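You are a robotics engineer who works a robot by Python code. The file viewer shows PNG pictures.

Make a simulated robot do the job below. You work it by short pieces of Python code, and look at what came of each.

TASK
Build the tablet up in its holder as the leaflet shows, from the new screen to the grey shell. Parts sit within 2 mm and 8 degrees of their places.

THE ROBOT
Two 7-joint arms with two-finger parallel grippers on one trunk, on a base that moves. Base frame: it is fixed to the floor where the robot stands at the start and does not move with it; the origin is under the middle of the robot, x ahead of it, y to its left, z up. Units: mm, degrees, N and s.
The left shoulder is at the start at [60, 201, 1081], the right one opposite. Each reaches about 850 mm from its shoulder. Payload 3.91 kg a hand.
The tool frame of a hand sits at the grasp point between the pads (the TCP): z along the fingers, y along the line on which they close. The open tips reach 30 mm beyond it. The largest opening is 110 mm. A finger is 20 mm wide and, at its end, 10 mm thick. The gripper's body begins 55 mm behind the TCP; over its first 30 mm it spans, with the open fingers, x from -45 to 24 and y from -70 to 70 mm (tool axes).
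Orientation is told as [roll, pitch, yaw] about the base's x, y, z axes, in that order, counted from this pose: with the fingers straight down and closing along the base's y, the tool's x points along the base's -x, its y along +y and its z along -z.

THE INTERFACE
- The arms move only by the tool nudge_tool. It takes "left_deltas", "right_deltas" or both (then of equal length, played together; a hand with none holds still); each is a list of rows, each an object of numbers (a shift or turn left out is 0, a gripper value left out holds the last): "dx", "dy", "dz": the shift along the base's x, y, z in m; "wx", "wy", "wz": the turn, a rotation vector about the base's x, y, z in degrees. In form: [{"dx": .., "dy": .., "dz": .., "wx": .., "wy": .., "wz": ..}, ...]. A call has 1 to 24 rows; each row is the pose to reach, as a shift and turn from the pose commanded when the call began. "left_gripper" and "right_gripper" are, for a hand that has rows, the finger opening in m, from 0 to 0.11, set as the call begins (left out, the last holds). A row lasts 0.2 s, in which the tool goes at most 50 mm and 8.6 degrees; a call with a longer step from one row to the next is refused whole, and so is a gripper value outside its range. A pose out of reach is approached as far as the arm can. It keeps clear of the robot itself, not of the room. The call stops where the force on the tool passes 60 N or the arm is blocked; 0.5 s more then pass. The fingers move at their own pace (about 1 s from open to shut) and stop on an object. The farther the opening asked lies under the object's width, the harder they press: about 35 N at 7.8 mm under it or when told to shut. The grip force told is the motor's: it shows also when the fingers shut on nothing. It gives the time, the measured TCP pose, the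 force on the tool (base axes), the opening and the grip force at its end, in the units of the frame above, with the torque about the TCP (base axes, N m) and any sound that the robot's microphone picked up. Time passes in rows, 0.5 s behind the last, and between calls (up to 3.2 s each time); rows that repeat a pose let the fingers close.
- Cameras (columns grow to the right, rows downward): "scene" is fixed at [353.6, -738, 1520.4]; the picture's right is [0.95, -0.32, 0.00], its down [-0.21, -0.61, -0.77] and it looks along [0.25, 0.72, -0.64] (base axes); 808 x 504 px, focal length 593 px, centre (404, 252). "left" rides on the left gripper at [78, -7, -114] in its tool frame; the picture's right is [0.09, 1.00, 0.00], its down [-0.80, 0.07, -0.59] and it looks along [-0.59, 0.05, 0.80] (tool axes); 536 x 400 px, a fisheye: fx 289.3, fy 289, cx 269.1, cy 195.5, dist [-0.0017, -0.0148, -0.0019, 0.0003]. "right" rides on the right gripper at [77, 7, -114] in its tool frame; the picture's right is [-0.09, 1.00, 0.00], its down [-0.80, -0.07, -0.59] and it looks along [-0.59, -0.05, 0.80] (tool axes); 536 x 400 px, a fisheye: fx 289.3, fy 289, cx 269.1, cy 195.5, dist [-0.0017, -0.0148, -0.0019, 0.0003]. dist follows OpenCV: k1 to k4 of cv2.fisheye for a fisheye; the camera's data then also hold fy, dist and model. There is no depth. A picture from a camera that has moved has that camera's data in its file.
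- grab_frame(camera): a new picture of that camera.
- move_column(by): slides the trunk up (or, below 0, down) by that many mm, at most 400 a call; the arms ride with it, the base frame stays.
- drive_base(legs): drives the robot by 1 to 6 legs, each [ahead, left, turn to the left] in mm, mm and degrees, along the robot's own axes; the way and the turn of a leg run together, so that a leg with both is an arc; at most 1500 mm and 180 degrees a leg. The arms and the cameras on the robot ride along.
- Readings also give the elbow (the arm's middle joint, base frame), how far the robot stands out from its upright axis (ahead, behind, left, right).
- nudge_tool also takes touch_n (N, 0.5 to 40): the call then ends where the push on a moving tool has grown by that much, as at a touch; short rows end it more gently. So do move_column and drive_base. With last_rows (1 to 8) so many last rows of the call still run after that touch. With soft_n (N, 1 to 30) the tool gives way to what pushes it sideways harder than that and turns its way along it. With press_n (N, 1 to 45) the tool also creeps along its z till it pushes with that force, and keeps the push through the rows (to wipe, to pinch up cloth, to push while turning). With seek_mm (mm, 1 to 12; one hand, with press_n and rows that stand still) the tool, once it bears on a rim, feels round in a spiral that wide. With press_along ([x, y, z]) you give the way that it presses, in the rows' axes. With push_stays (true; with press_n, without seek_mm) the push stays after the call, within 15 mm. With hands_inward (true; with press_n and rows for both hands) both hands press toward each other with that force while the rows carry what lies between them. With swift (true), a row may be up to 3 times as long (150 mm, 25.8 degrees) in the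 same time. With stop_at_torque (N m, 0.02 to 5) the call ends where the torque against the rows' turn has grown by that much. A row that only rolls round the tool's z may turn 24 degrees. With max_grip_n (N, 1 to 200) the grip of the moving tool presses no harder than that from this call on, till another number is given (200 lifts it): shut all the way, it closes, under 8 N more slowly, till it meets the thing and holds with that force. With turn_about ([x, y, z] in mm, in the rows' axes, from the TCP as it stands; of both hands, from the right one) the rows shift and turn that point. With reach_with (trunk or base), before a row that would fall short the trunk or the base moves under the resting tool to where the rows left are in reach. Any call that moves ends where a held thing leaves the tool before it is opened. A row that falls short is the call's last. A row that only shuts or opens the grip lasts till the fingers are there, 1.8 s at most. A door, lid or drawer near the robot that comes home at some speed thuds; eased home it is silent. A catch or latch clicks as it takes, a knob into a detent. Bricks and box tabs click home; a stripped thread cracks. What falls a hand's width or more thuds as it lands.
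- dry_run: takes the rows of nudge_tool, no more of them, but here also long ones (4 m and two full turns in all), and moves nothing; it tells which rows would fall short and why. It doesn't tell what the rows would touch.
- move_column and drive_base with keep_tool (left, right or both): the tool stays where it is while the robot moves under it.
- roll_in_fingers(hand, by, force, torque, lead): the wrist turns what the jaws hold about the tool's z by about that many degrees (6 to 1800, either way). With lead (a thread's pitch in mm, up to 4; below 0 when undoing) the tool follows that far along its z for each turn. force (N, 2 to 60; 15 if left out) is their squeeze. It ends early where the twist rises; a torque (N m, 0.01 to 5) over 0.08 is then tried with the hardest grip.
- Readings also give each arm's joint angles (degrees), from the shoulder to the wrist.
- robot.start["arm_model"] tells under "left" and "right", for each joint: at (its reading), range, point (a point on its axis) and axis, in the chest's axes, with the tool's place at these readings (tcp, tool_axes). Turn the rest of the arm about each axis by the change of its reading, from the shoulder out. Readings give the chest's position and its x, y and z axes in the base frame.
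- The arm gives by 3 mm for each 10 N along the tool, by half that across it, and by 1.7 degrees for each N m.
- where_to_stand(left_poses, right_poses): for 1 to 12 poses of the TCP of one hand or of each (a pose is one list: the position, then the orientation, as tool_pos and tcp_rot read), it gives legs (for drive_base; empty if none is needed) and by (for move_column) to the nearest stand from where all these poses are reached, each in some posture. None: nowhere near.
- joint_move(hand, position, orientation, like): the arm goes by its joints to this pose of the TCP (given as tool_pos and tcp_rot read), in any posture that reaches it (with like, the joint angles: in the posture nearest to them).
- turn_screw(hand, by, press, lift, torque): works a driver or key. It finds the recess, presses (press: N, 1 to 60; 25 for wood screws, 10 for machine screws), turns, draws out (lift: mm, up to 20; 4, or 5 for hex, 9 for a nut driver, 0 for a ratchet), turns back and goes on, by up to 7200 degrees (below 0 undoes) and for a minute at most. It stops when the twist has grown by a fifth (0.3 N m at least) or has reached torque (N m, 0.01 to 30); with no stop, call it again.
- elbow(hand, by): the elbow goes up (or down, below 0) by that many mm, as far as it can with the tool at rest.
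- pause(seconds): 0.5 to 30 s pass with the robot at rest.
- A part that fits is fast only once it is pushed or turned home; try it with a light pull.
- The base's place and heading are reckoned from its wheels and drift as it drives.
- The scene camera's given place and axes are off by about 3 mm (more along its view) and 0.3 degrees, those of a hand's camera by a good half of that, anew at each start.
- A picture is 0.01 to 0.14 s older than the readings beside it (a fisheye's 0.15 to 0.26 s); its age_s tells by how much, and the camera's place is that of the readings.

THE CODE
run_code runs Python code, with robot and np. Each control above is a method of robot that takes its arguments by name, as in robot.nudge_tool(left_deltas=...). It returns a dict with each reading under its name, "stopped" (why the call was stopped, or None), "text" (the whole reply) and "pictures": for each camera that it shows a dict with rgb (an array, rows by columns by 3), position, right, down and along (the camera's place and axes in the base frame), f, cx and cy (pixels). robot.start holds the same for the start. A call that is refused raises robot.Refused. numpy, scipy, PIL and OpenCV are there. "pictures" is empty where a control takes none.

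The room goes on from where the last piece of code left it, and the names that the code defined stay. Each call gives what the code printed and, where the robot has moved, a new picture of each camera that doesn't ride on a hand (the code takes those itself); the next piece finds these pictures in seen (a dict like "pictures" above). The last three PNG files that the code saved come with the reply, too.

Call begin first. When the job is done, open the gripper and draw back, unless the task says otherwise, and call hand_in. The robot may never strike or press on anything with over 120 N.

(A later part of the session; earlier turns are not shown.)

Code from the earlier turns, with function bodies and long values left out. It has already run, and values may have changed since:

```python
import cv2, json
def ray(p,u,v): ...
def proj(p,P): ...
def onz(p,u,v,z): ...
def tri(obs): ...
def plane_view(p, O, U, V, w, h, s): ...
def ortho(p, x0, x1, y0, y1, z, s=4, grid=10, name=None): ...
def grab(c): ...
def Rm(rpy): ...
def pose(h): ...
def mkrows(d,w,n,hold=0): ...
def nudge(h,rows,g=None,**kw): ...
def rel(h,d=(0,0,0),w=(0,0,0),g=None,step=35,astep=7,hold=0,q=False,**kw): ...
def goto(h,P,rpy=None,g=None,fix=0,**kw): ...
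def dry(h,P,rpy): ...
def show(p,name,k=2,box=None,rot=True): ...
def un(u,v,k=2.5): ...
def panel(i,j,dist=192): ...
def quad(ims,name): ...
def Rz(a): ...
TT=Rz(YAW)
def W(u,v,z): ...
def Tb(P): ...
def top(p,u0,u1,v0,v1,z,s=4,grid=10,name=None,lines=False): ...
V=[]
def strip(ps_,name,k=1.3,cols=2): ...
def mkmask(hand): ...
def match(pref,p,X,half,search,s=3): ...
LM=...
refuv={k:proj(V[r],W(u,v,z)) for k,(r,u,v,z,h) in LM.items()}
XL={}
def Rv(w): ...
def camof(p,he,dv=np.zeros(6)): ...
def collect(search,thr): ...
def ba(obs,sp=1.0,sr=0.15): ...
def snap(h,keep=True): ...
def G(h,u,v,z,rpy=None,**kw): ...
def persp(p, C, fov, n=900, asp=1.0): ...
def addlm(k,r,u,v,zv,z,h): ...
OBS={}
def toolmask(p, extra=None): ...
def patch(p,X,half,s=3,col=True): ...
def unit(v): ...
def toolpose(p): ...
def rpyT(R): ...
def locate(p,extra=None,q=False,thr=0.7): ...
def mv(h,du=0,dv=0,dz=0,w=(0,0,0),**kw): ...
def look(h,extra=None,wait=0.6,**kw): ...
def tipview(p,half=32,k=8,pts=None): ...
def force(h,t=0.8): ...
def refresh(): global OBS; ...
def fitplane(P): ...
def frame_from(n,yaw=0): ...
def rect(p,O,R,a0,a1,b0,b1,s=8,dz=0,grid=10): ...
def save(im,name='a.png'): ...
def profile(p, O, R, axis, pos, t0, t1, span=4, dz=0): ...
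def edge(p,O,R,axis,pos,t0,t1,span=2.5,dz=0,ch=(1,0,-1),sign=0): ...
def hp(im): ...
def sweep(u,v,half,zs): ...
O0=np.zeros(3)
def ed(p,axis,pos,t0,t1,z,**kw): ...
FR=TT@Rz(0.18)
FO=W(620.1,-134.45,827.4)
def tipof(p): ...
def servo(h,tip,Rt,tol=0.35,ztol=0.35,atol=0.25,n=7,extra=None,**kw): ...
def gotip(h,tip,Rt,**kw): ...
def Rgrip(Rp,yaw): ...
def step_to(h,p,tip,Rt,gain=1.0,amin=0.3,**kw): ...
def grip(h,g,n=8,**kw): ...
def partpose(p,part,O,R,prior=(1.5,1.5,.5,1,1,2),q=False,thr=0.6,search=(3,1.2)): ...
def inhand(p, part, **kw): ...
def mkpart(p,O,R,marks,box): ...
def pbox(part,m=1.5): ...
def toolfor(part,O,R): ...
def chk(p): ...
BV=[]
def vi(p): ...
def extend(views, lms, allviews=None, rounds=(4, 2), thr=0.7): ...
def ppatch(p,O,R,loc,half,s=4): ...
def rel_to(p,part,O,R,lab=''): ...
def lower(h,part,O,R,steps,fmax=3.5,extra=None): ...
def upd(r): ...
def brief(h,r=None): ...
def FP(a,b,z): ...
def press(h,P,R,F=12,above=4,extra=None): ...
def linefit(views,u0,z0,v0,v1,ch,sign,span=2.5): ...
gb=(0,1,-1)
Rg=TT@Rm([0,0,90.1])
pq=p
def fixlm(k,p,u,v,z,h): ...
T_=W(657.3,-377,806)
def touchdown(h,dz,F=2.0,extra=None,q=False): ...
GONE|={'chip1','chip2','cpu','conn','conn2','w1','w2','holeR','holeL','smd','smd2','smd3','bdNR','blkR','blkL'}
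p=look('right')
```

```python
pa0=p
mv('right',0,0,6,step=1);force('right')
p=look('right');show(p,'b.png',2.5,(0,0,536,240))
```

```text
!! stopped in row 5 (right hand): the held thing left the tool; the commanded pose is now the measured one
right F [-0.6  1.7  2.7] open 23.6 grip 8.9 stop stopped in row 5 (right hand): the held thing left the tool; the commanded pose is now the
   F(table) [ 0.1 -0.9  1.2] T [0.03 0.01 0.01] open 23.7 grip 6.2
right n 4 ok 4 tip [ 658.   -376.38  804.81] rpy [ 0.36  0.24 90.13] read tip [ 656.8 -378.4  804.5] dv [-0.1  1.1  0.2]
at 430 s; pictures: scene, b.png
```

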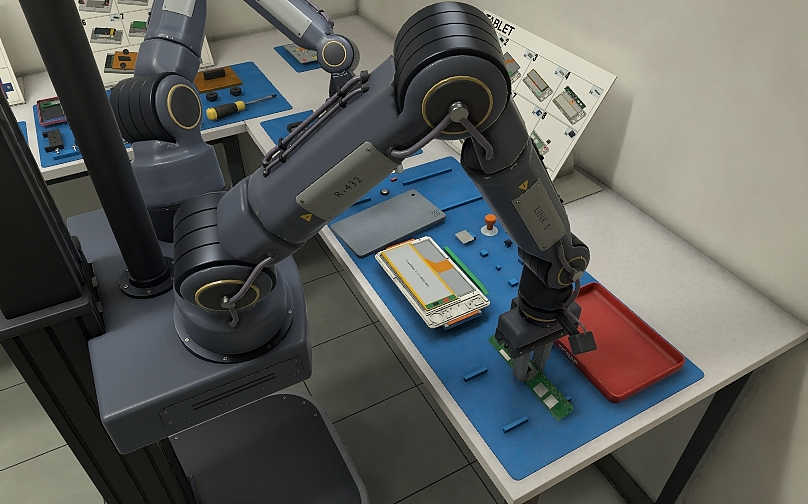

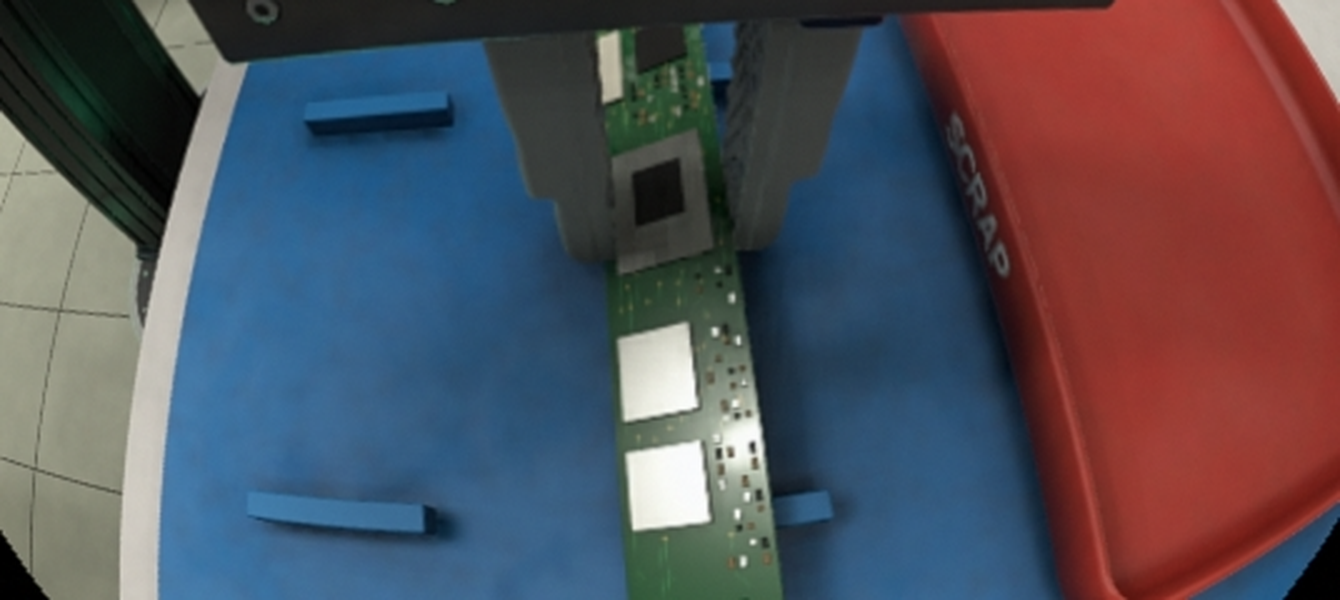

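```python
grip('right',40,n=8)
mv('right',0,0,30,step=4)
grip('right',0,n=8,max_grip_n=40)
p=look('right');show(p,'a.png',2.5,(0,0,536,240));save(top(p,600,700,-470,-370,813,9),'b.png')
print('near',edge(p,O0,TT,0,642,-455,-448,4,dz=803,ch=gb,sign=1),'far',edge(p,O0,TT,0,669,-455,-448,4,dz=813.5,ch=gb,sign=-1),edge(p,O0,TT,0,669,-410,-400,4,dz=813.5,ch=gb,sign=-1))
```

```text
right F [-0.9  0.1  0.6] open 39.5 grip 0.0 stop 
right F [-0.1 -0.6 -0.6] open 0.0 grip 27.1 stop 
right n 4 ok 4 tip [ 658.39 -375.36  833.51] rpy [ 0.32  0.33 90.16] read tip [ 657.7 -376.6  833.1] dv [-0.2  1.7  0.3]
near 643.43 far 670.82 670.7
at 437 s; pictures: scene, a.png, b.png
```

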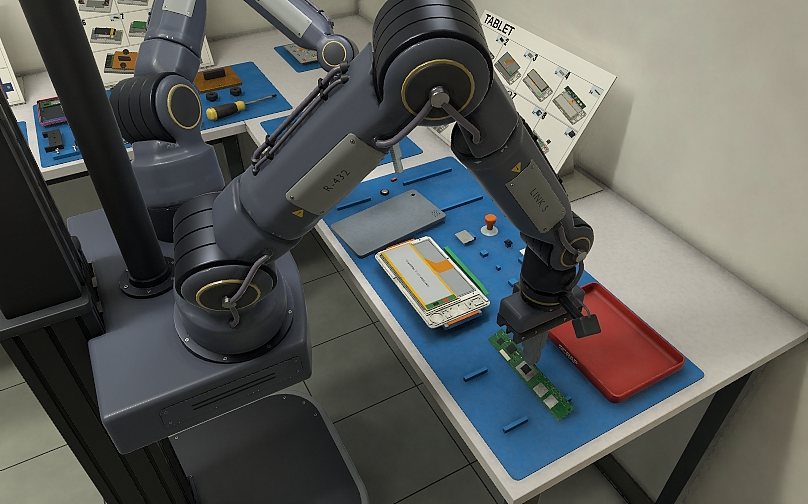

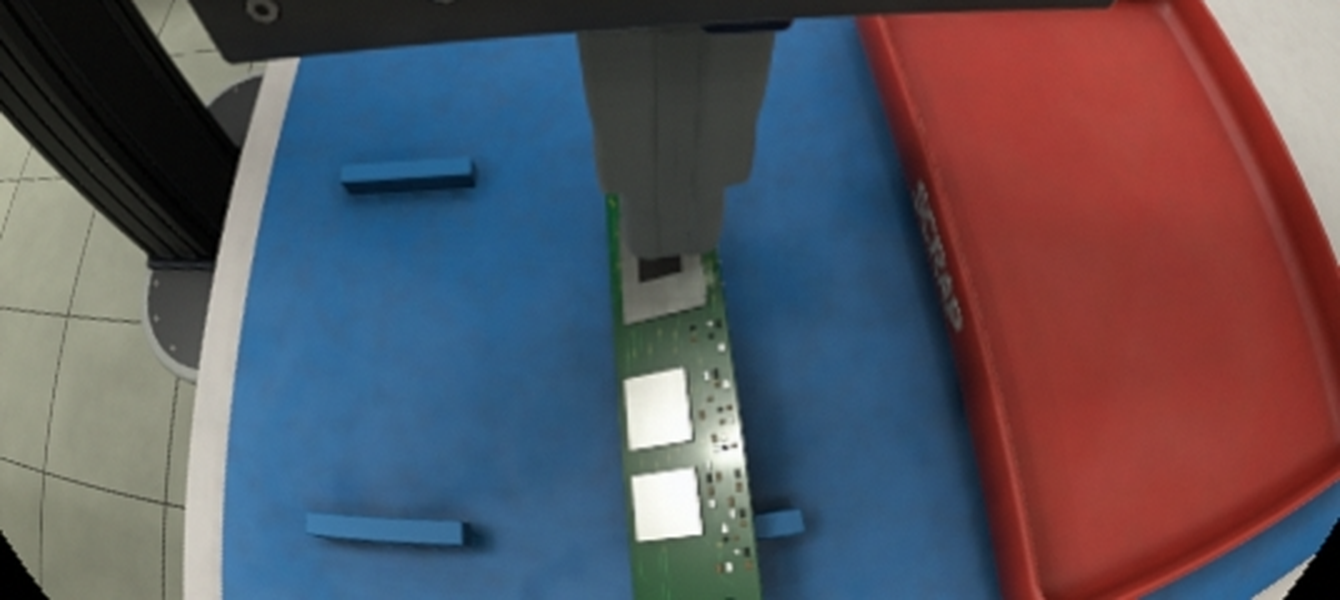

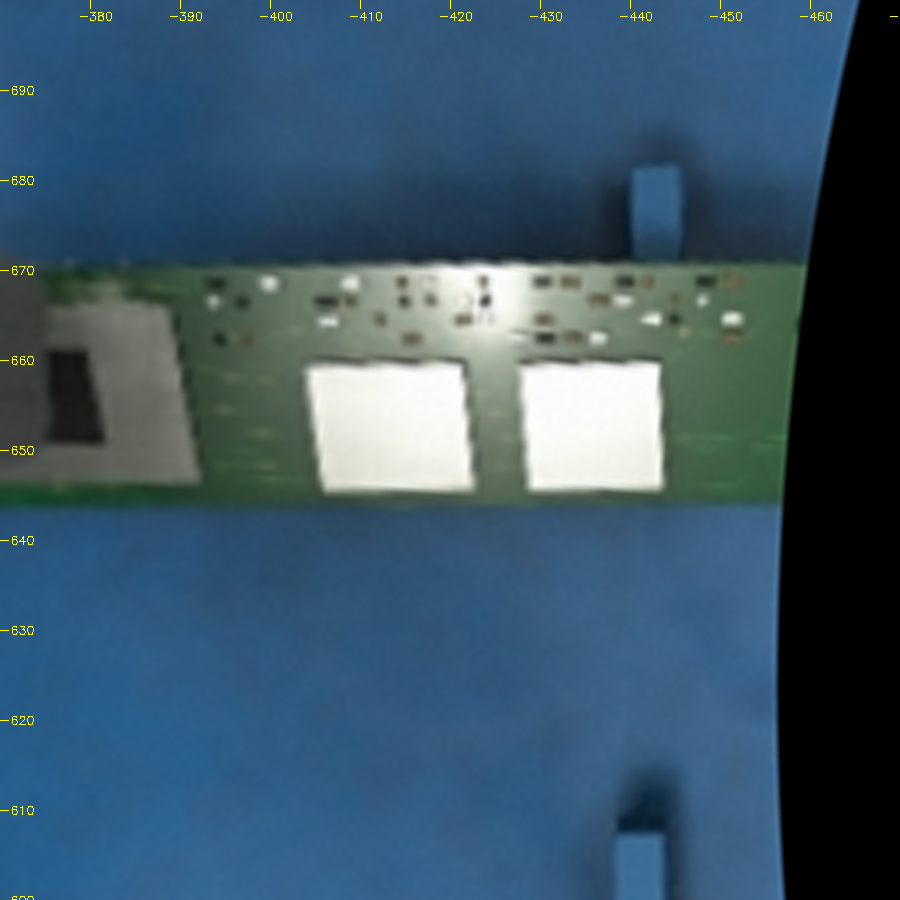

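```python
fixlm('tray1',p,733,-470,812,0.1) if False else None
T_=W(671,-400,818)
step_to('right',p,T_+[0,0,4],Rg,step=8)
p=servo('right',T_,Rg,tol=0.6,ztol=1,atol=0.4,step=1.5,touch_n=3,n=4)
mv('right',1.0,0,-5.5,step=0.4,touch_n=3);force('right')
p=look('right');show(p,'a.png',2.5,(0,0,536,240))
p=touchdown('right',3,F=1.5);show(p,'b.png',2.5,(0,0,536,240))
print('near',edge(p,O0,TT,0,642,-455,-448,4,dz=811,ch=gb,sign=1),'far',edge(p,O0,TT,0,671,-455,-448,4,dz=811,ch=gb,sign=-1))
```

```text
servo n 3 err [-0.83  0.5  -4.7 ] [0.04 0.3  0.07]
  servo n 3 err [1.16 0.61 0.33] [0.08 0.25 0.08]
  servo n 3 err [ 0.18  0.41 -0.57] [0.04 0.24 0.1 ]
   F(table) [0.2 0.7 0.2] T [0.01 0.03 0.01] open 0.0 grip 27.3
right n 3 ok 3 tip [ 672.25 -400.18  812.79] rpy [-0.26  0.06 90.04] read tip [ 671.5 -401.5  812.3] dv [0.7 1.7 0.1]
   F(table) [ 0.6  0.5 -0.6] T [ 0.    0.   -0.01] open 0.0 grip 27.7
   F(table) [ 0.1 -0.6  2.5] T [-0.   -0.01 -0.03] open 0.0 grip 27.0
right n 3 ok 3 tip [ 671.8  -400.47  811.52] rpy [-0.33  0.07 90.04] read tip [ 670.2 -402.1  811.6] dv [-0.1  1.9 -0.8]
near 640.54 far 670.4
at 449 s; pictures: scene, a.png, b.png
```

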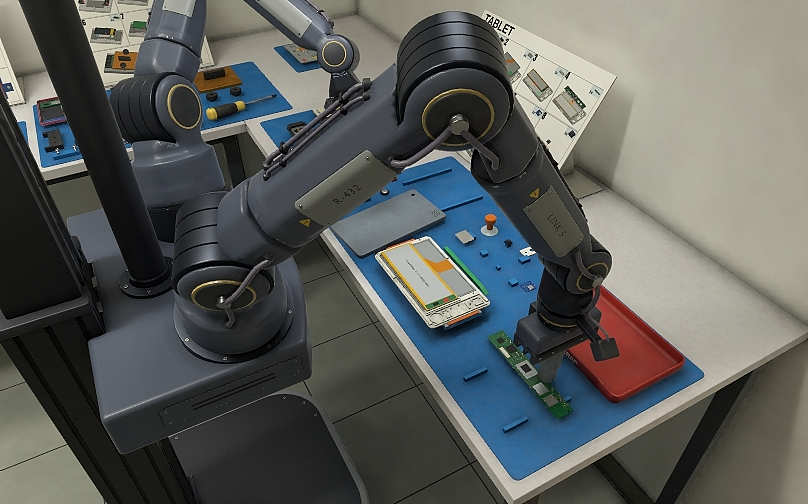

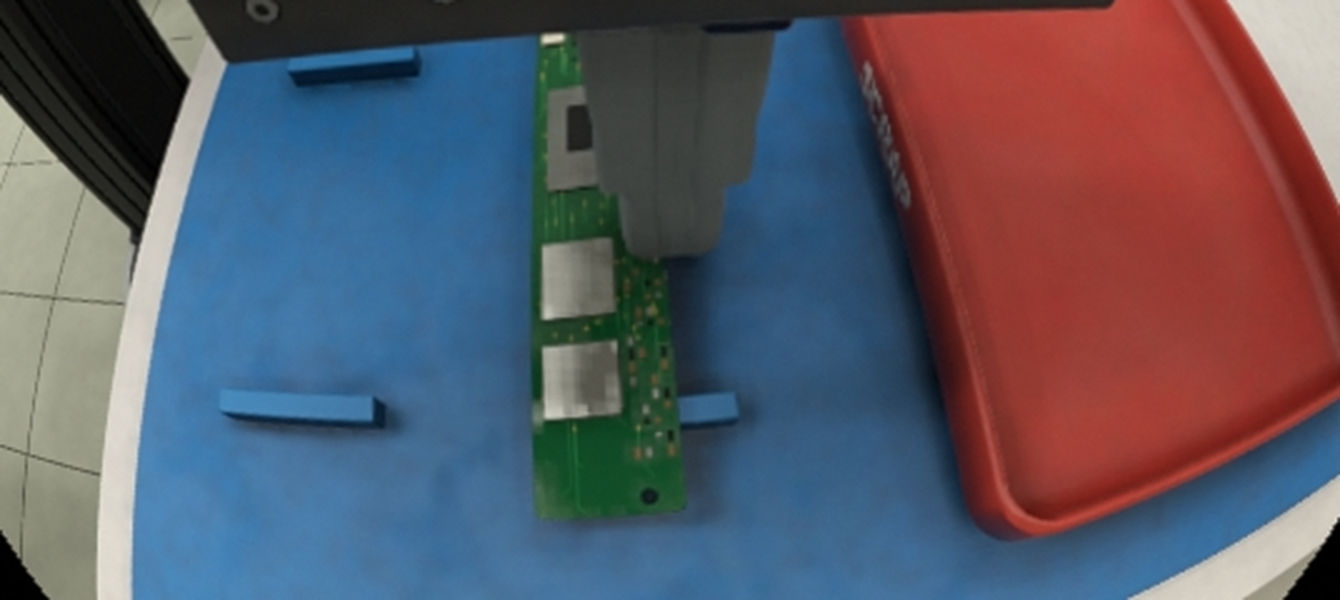

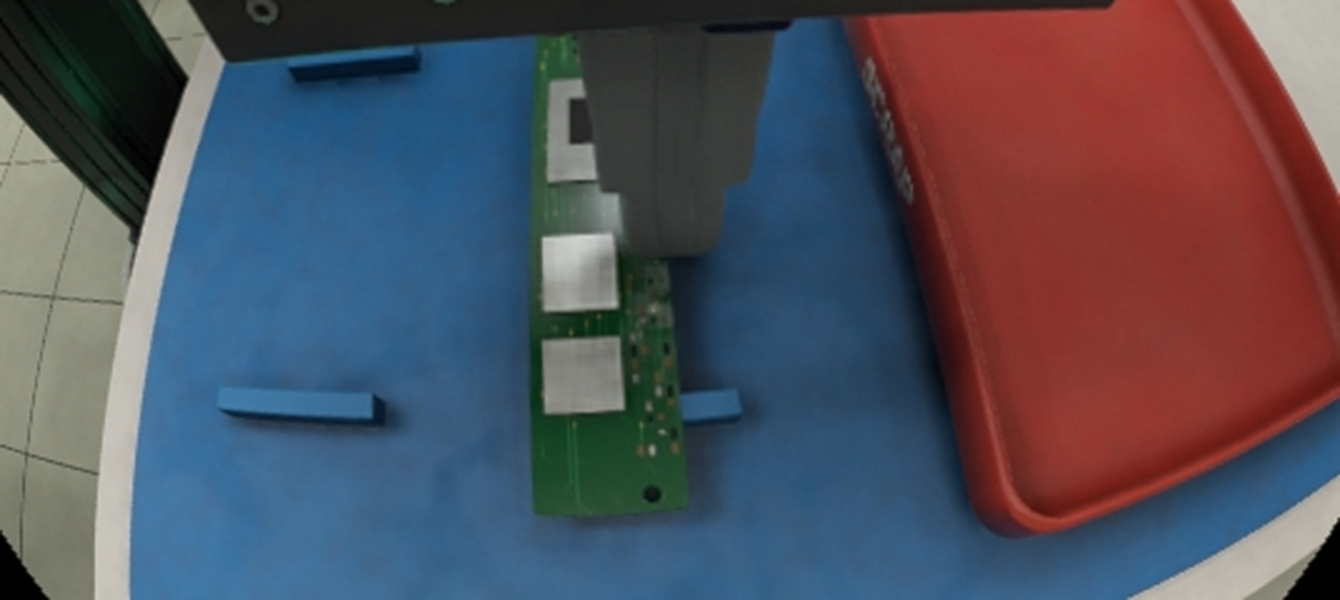

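```python
mv('right',0,0,-0.8,step=0.4);force('right')
for i in range(2):
    mv('right',6.5,0,0,step=0.6);force('right')
    p=look('right');print('near',edge(p,O0,TT,0,Tb(tipof(p))[0]-32,-455,-448,5,dz=811,ch=gb,sign=1),'far',edge(p,O0,TT,0,Tb(tipof(p))[0]-2,-455,-448,5,dz=811,ch=gb,sign=-1))
show(p,'b.png',2.5,(0,0,536,240))
```

```text
F(table) [-0.5 -0.8  7.7] T [-0.05  0.04  0.  ] open 0.0 grip 27.2
   F(table) [-4.6 -2.   8.4] T [-0.03  0.12  0.03] open 0.0 grip 27.8
right n 3 ok 3 tip [ 676.73 -399.29  811.13] rpy [ 0.04  0.01 90.02] read tip [ 675.4 -400.6  811.7] dv [ 0.   0.4 -0.1]
near 646.5 far 676.32
   F(table) [-4.4  1.3  7.9] T [-0.01  0.18  0.01] open 0.0 grip 26.9
right n 2 ok 2 tip [ 682.34 -399.15  811.09] rpy [ 0.22  0.04 90.04] read tip [ 681.2 -399.8  811.1] dv [-0.2  1.4 -0.1]
near 651.27 far 681.08
at 458 s; pictures: scene, b.png
```

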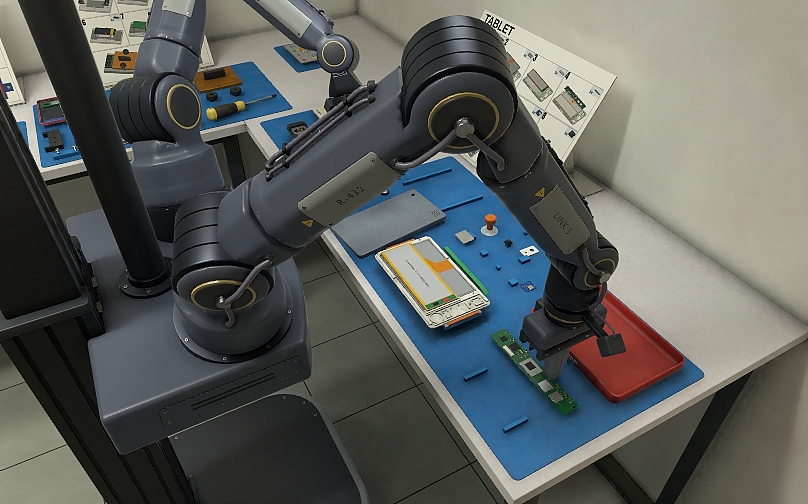

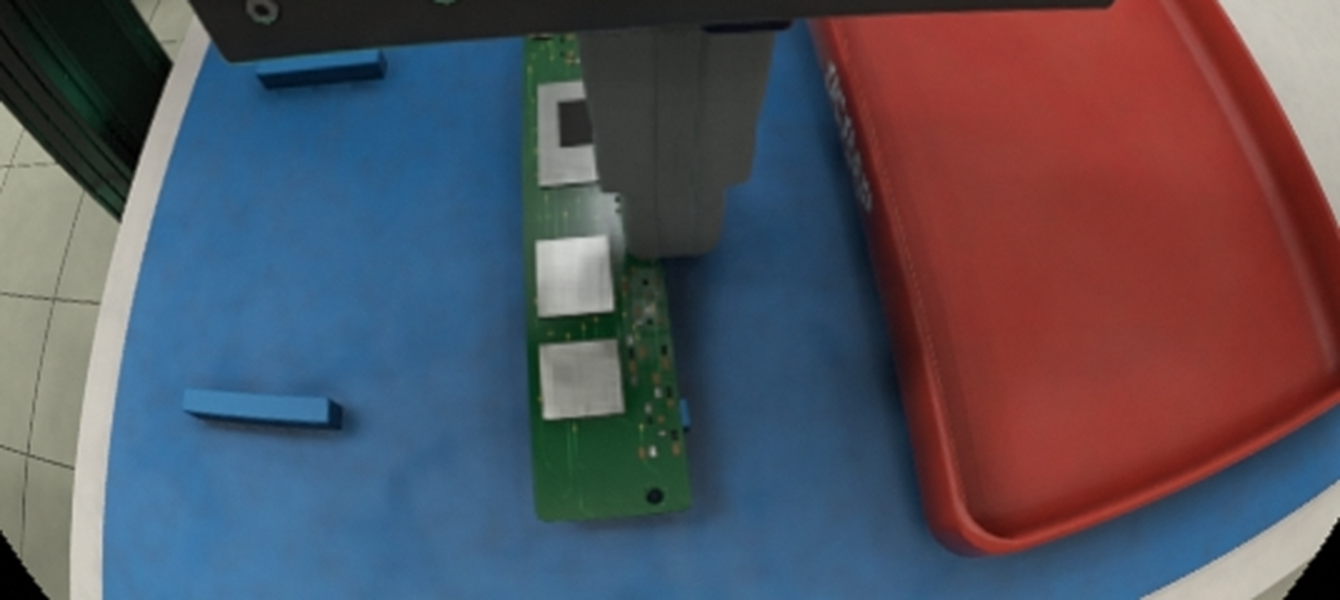

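```python
mv('right',5,0,0,w=(0,0,-1.5),step=0.6);force('right')
mv('right',-0.8,0,3,step=0.5);force('right')
mv('right',0,0,25,step=5)
GONE.add('blkR2')
gotip('right',W(668,-385,842),Rg,g=110,max_grip_n=200);p=look('right');pq1=p
gotip('right',W(668,-300,848),Rg);p=look('right');pq2=p
save(np.vstack([top(pq1,640,700,-470,-285,811,7.5),top(pq2,640,700,-470,-285,811,7.5)]))
```

```text
F(table) [-2.1  0.   7. ] T [-0.01  0.14  0.04] open 0.0 grip 26.7
   F(table) [-0.3  1.1  1.1] T [ 0.03  0.04 -0.02] open 0.0 grip 27.4
right n 2 ok 2 tip [ 672.48 -384.88  841.84] rpy [ 0.19 -0.34 90.08] read tip [ 669.9 -386.4  840.9] dv [ 0.1  0.5 -0.4]
right n 2 ok 2 tip [ 667.85 -299.67  848.39] rpy [-0.05 -0.01 90.03] read tip [ 667.3 -301.   848. ] dv [-0.6  0.7  0.9]
at 468 s; pictures: scene, a.png
```

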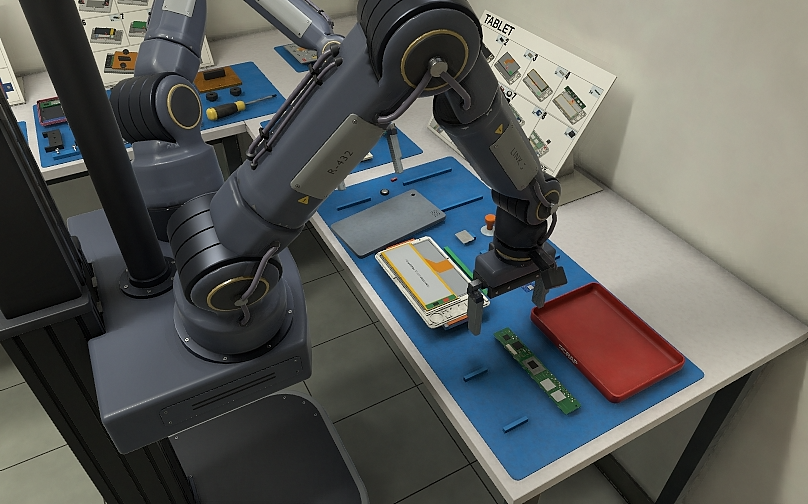

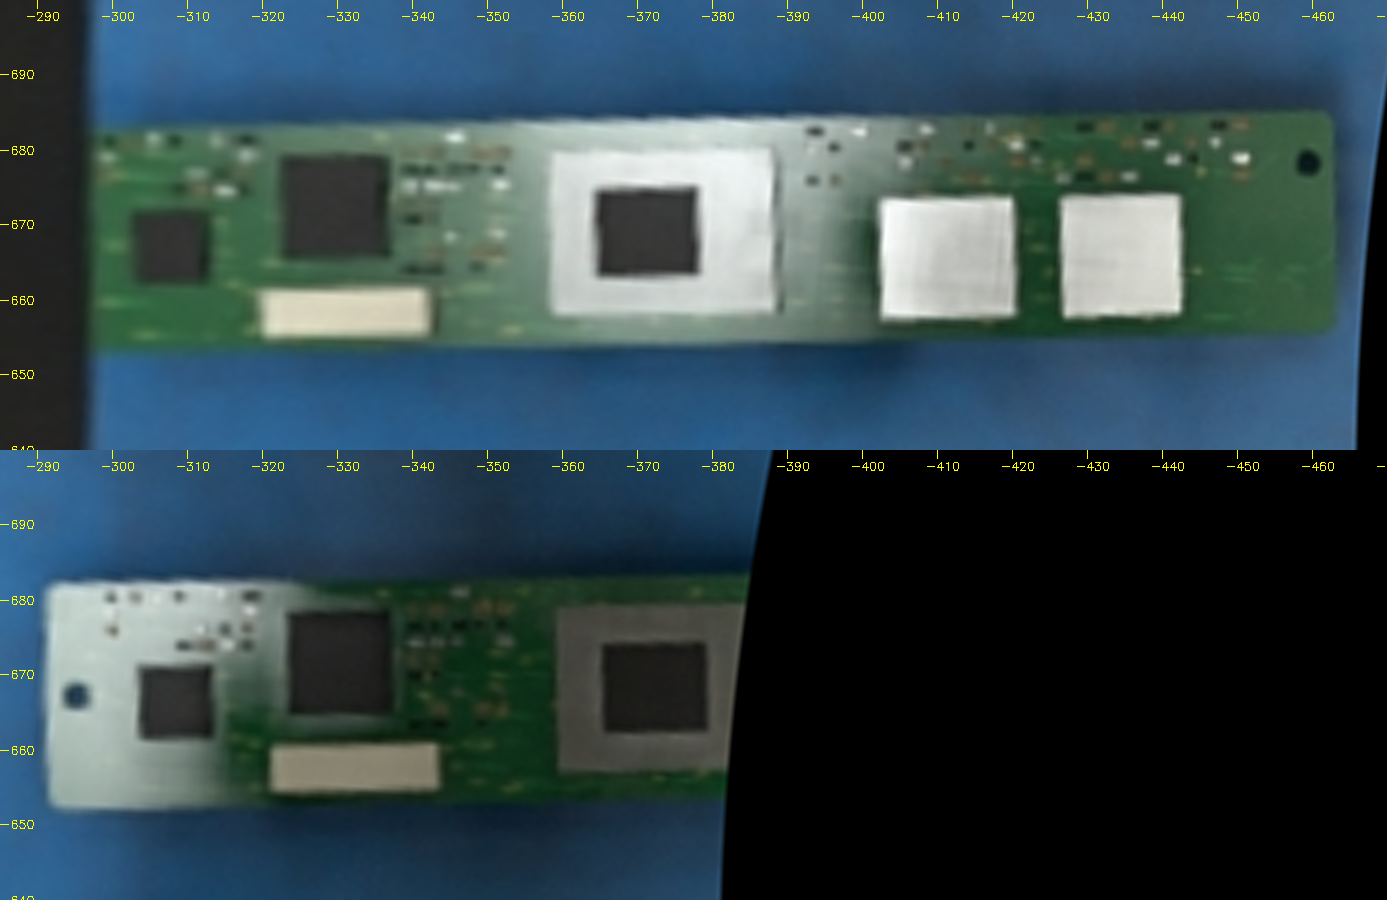

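```python
QV=[pq1,pq2]
for (u,v,z,rpy) in [(668,-240,880,[0,0,90]),(690,-300,900,[0,0,45]),(720,-305,885,[0,0,0]),(700,-375,885,[0,0,0]),(720,-450,885,[0,0,0])]:
    G('right',u,v,z,rpy,q=True);QV.append(look('right'))
V.extend(QV)
extend(QV,{'hL':(pq2,667.3,-295.2,811,811,2.8),'hR':(pq1,678.3,-459.5,811,811,2.8),'c1':(pq2,666.5,-308.5,811,812,6.5),'c2':(pq2,672,-330,811,812,8),'cn':(pq2,657.7,-332,811,813,12),'cp':(pq1,669,-371,811,812.5,8),'wa':(pq1,665.5,-411.5,811,812.5,10),'wb':(pq1,666,-434.5,811,812.5,9),'sm':(pq1,680,-445,811,811.3,5),'NRc':(pq1,656.5,-462,811,811,4)})
save(np.vstack([top(q,640,700,-470,-285,811,7.5) for q in (QV[0],QV[1],QV[4],QV[6])]))
```

```text
right n 5 ok 5 tip [ 668.65 -235.87  849.39] rpy [-0.09  0.   90.14] read tip [ 668.3 -236.8  850.3] dv [-0.3  0.8 -0.2]
right n 5 ok 5 tip [ 688.36 -300.56  870.7 ] rpy [ 0.21  0.07 44.63] read tip [ 688.2 -302.3  871.2] dv [ 0.5  1.1 -0.9]
right n 7 ok 7 tip [ 720.86 -302.62  854.3 ] rpy [-0.07  0.17 -0.17] read tip [ 720.5 -303.4  853.5] dv [-0.6  0.4  0.2]
right n 6 ok 6 tip [ 702.62 -374.95  855.36] rpy [-0.08  0.1  -0.1 ] read tip [ 701.5 -376.6  854.8] dv [-1.2  0.7  0.1]
locate: too few 1
75 obs median 0.2 bad 3
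  hL [ 667.75 -294.79  810.48] 6
  hR [ 678.08 -459.49  810.25] 3
  c1 [ 667.07 -308.05  811.05] 5
  c2 [ 672.41 -329.97  812.3 ] 3
  cn [ 658.16 -332.07  812.29] 4
  cp [ 668.84 -371.9   812.05] 6
  wa [ 665.17 -412.15  812.38] 4
  wb [ 665.74 -434.74  812.14] 4
  sm [ 679.67 -445.1   811.17] 4
  NRc [ 656.31 -462.06  810.49] 3
at 478 s; pictures: scene, a.png
```

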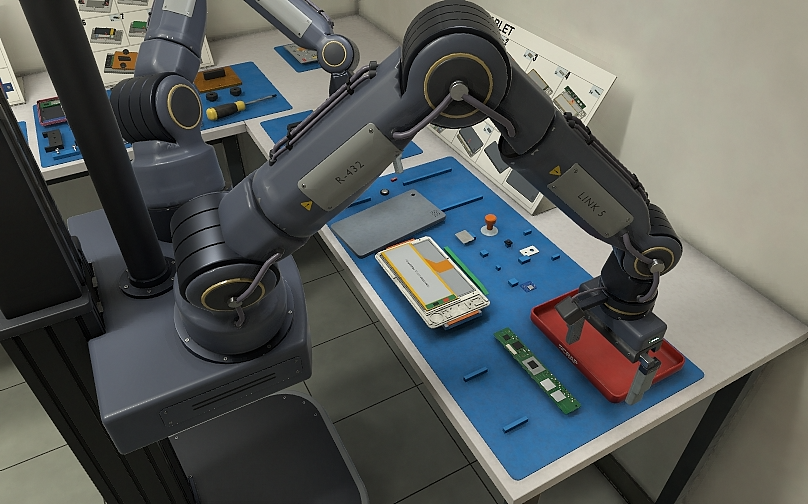

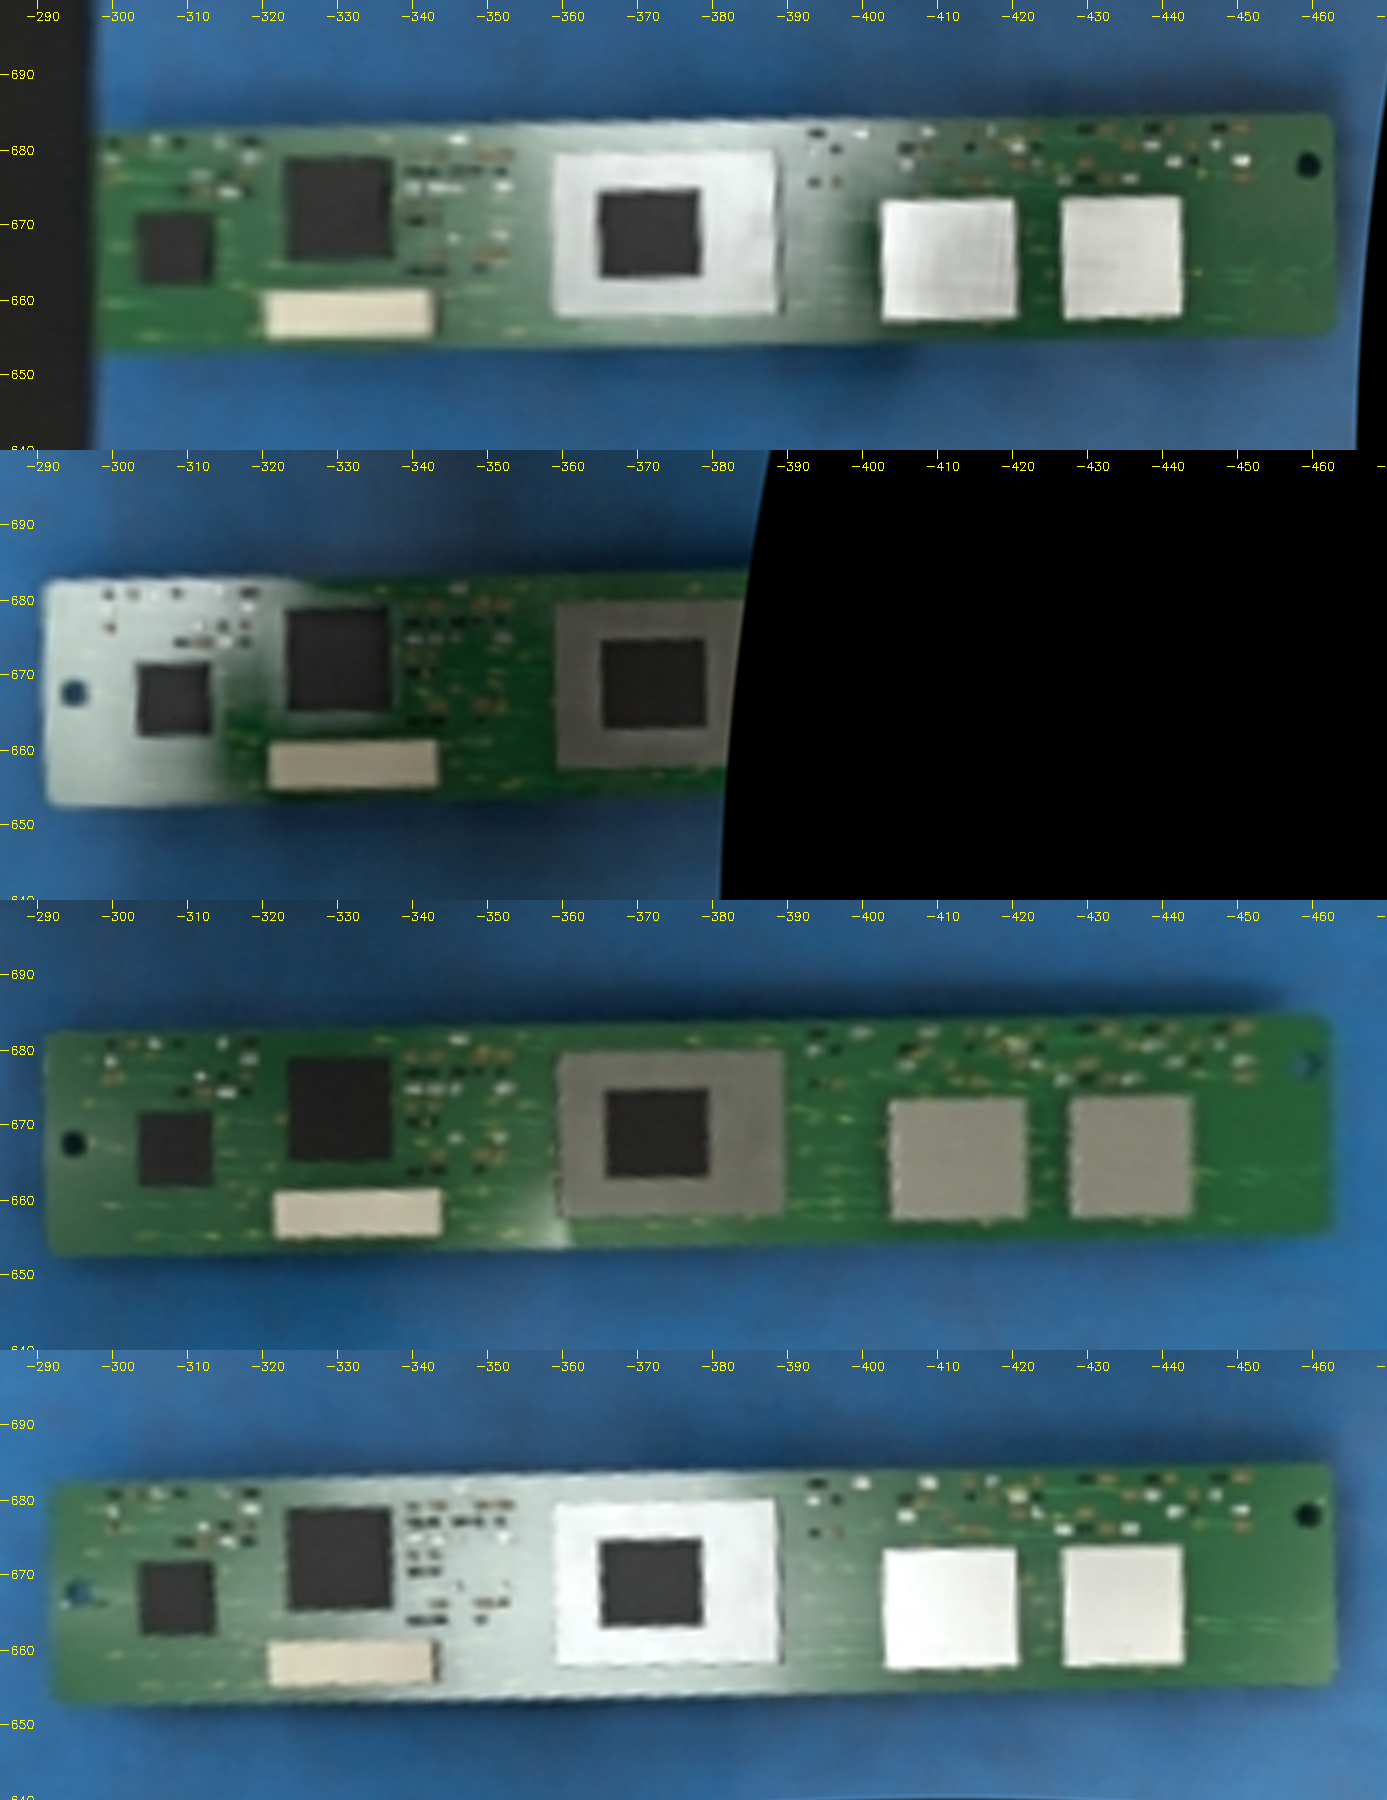

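```python
Od=W(668.9,-377.15,810.9);Rd=TT@Rz(0.97)
G('right',690,-300,900,[0,0,45],q=True)
gotip('right',FP(34.5,0,875),Rgrip(FR,90),g=36)
gotip('right',FP(34.5,-6,842),Rgrip(FR,90),step=10)
G('left',660,-5,880,[0,-42,-90],q=True)
pr0=look('right');print(pr0['names']);pl0=look('left',q=True)
def cross(im,x,y,col=(255,0,0),r=6):
    x=int(round(x));y=int(round(y));cv2.line(im,(x-r,y),(x+r,y),col,1);cv2.line(im,(x,y-r),(x,y+r),col,1)
save(rect(pr0,FO,FR,25,60,-92,-60,25,dz=5,grid=5),'a.png')
save(persp(pl0,FP(34.5,83,833),50,1000,0.6),'b.png')
```

```text
right n 10 ok 9 tip [ 653.32 -139.25  842.33] rpy [ 0.13 -0.1  90.67] read tip [ 652.3 -139.4  841.9] dv [ 0.   0.  -0.4]
['brk', 'brk2', 'brkFL', 'blue', 'cam', 'b1', 'b2', 'b3', 'b4', 'b5']
locate: too few 0
at 486 s; pictures: scene, a.png, b.png
```

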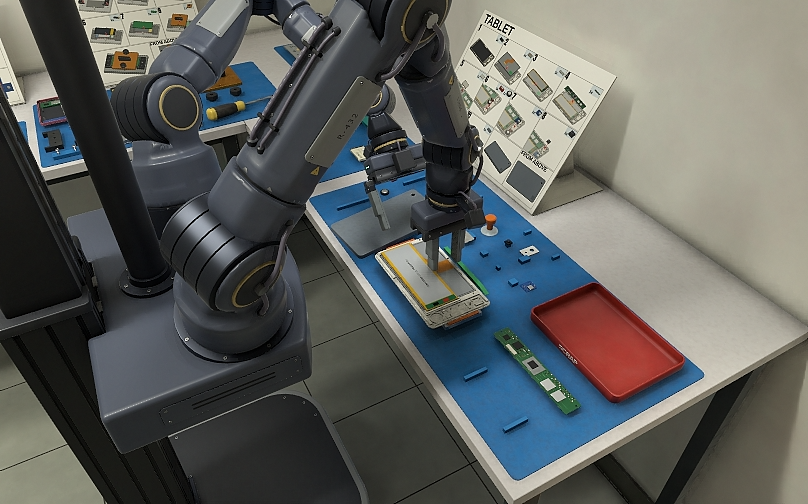

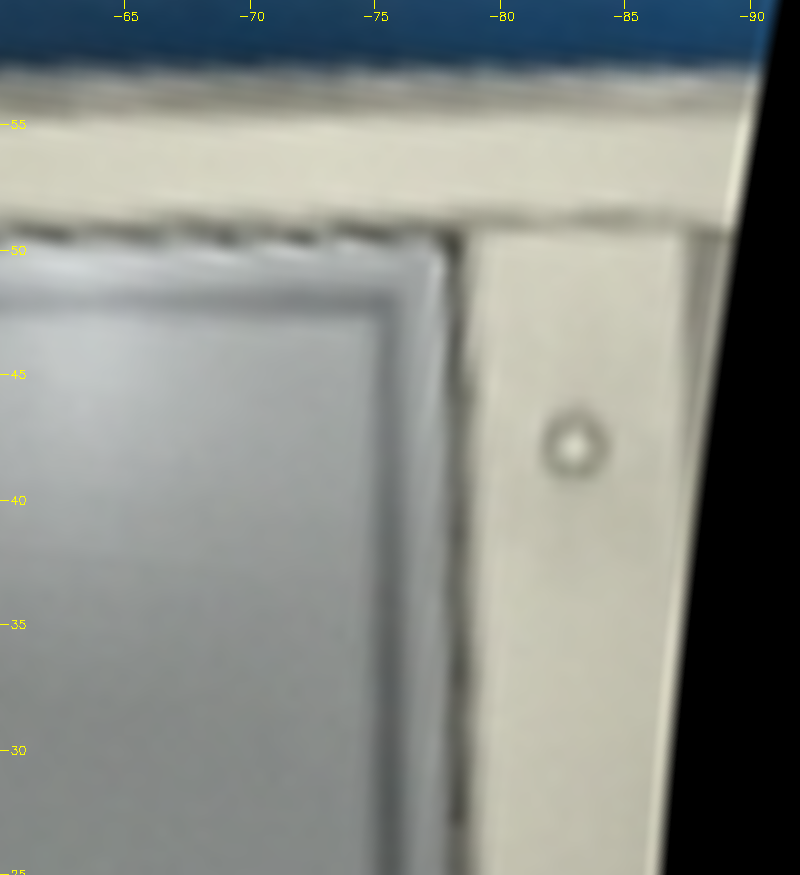

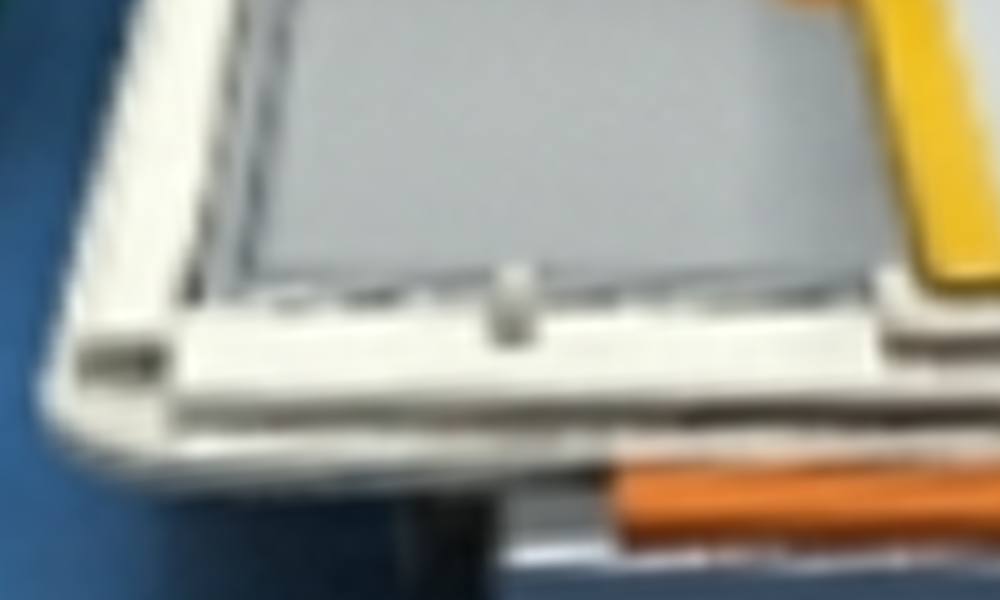

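```python
mv('right',0,0,25)
Rg=Rgrip(Rd,90)
gotip('right',Od+[0,0,50],Rg,g=40)
gotip('right',Od+[0,0,8],Rg,step=12)
p=servo('right',Od+[0,0,6],Rg,tol=0.8,ztol=1.5,atol=0.3)
T_=Od+[0,0,-1.7]
step_to('right',p,T_,Rg,step=1.5,touch_n=4)
p=servo('right',T_,Rg,tol=0.5,ztol=0.25,atol=0.35,step=1.5,touch_n=4,n=9);pre=p;print(p['names'])
show(p,'a.png',2.5,(0,0,536,240))
```

```text
servo n 7 err [ 1.72 -2.92 -3.69] [-0.16 -0.06 -0.18]
  servo n 7 err [-0.48 -0.92 -0.09] [-0.25 -0.1  -0.21]
  servo n 7 err [-0.41  1.06 -0.26] [-0.17 -0.14 -0.2 ]
  servo n 7 err [ 0.53  0.34 -0.53] [-0.27 -0.08 -0.21]
  servo n 7 err [ 0.48 -0.01  0.31] [-0.14 -0.12 -0.2 ]
  servo n 7 err [-0.35  0.21  0.13] [-0.23 -0.2  -0.23]
['rbRf', 'rbRn', 'rbLn', 'cp', 'wa', 'wb', 'sm']
at 497 s; pictures: scene, a.png
```

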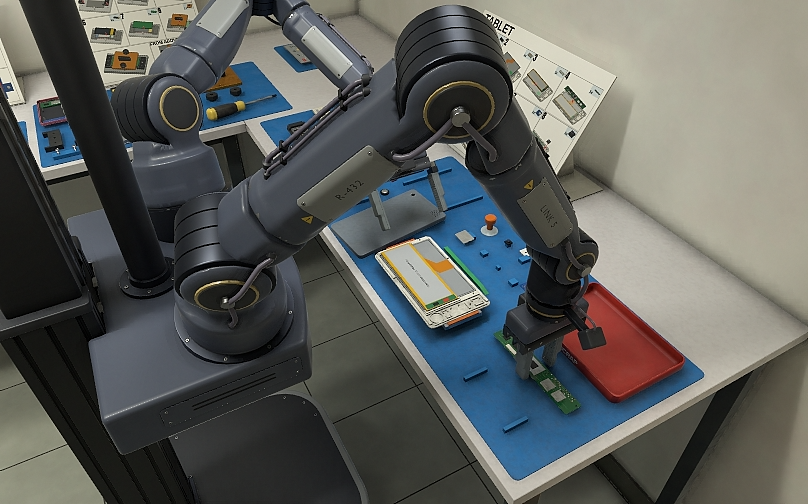

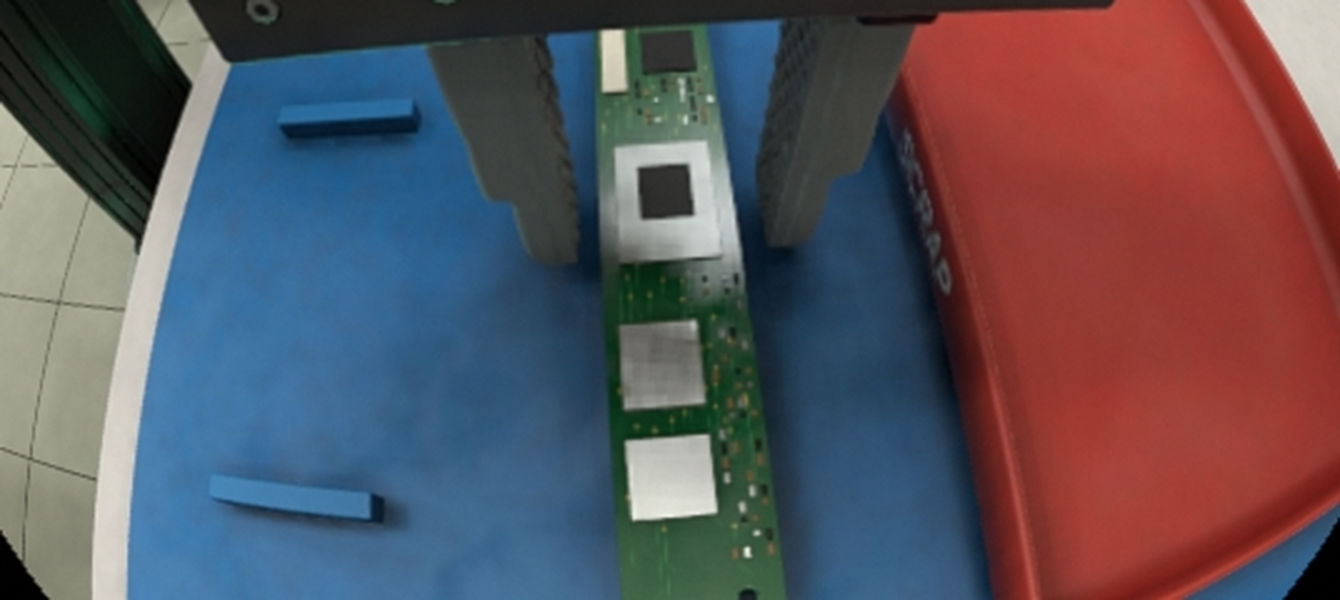

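```python
T_=Od+Rd@[0,-4,-1.7]
step_to('right',p,T_,Rg,step=1.5,touch_n=4)
p=servo('right',T_,Rg,tol=0.6,ztol=0.22,atol=0.35,step=1.5,touch_n=4,n=9);pre=p
brd=mkpart(pre,Od,Rd,[((0,5.3,1.2),8),((-4.2,-35,1.3),(9,10)),((-4.1,-57.6,1.3),(9,9)),((9.6,-68,0.2),4),((7.7,-82.3,0),2),((-10,37,1.4),(4,4)),((4,42,1.3),(8,3))],(15,86,1.1))
grip('right',22,n=10,max_grip_n=9)
GONE|={'hL','hR','c1','c2','cn','cp','wa','wb','sm','NRc'}
p=look('right',pbox(brd));inhand(p,brd)
mv('right',0,0,6,step=1);force('right')
p=look('right',pbox(brd));inhand(p,brd);show(p,'a.png',2.5,(0,0,536,240))
```

```text
servo n 7 err [-0.49  1.   -0.65] [-0.21 -0.14 -0.19]
  servo n 7 err [-0.25 -0.08 -0.12] [-0.18 -0.05 -0.17]
right F [-0.4  0.1  0.5] open 29.5 grip 5.5 stop 
right n 2 ok 2 tip [ 668.64 -380.91  808.96] rpy [-0.07 -0.09 91.23] read tip [ 668.5 -382.7  809.4] dv [ 1.1  1.4 -0.2]
  part shift [ 0.42 -0.03  0.48  0.23 -0.16 -0.01] scores [0.97, 0.93, 0.99, 0.99, 0.98, 0.98, 0.86] res [0.03 0.04 0.07 0.07 0.12 0.06 0.07]
  in tool [-3.89 -0.18 27.94] part at [ 668.73 -377.02  811.03] [ 0.15 -0.28  1.05]
   F(table) [-0.1  0.1  0.1] T [-0.   -0.01  0.01] open 29.5 grip 5.9
right n 3 ok 3 tip [ 669.34 -380.66  814.76] rpy [ 0.05 -0.07 91.2 ] read tip [ 669.3 -382.3  814.6] dv [-0.6  0.7 -0.5]
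  part shift [ 0.    0.02 -0.02  0.03 -0.1   0.  ] scores [0.97, 0.93, 0.99, 0.99, 0.95, 0.98, 0.87] res [0.03 0.04 0.07 0.03 0.02 0.04 0.01]
  in tool [-3.91 -0.18 27.97] part at [ 669.44 -376.75  816.8 ] [ 0.16 -0.26  1.03]
at 507 s; pictures: scene, a.png
```

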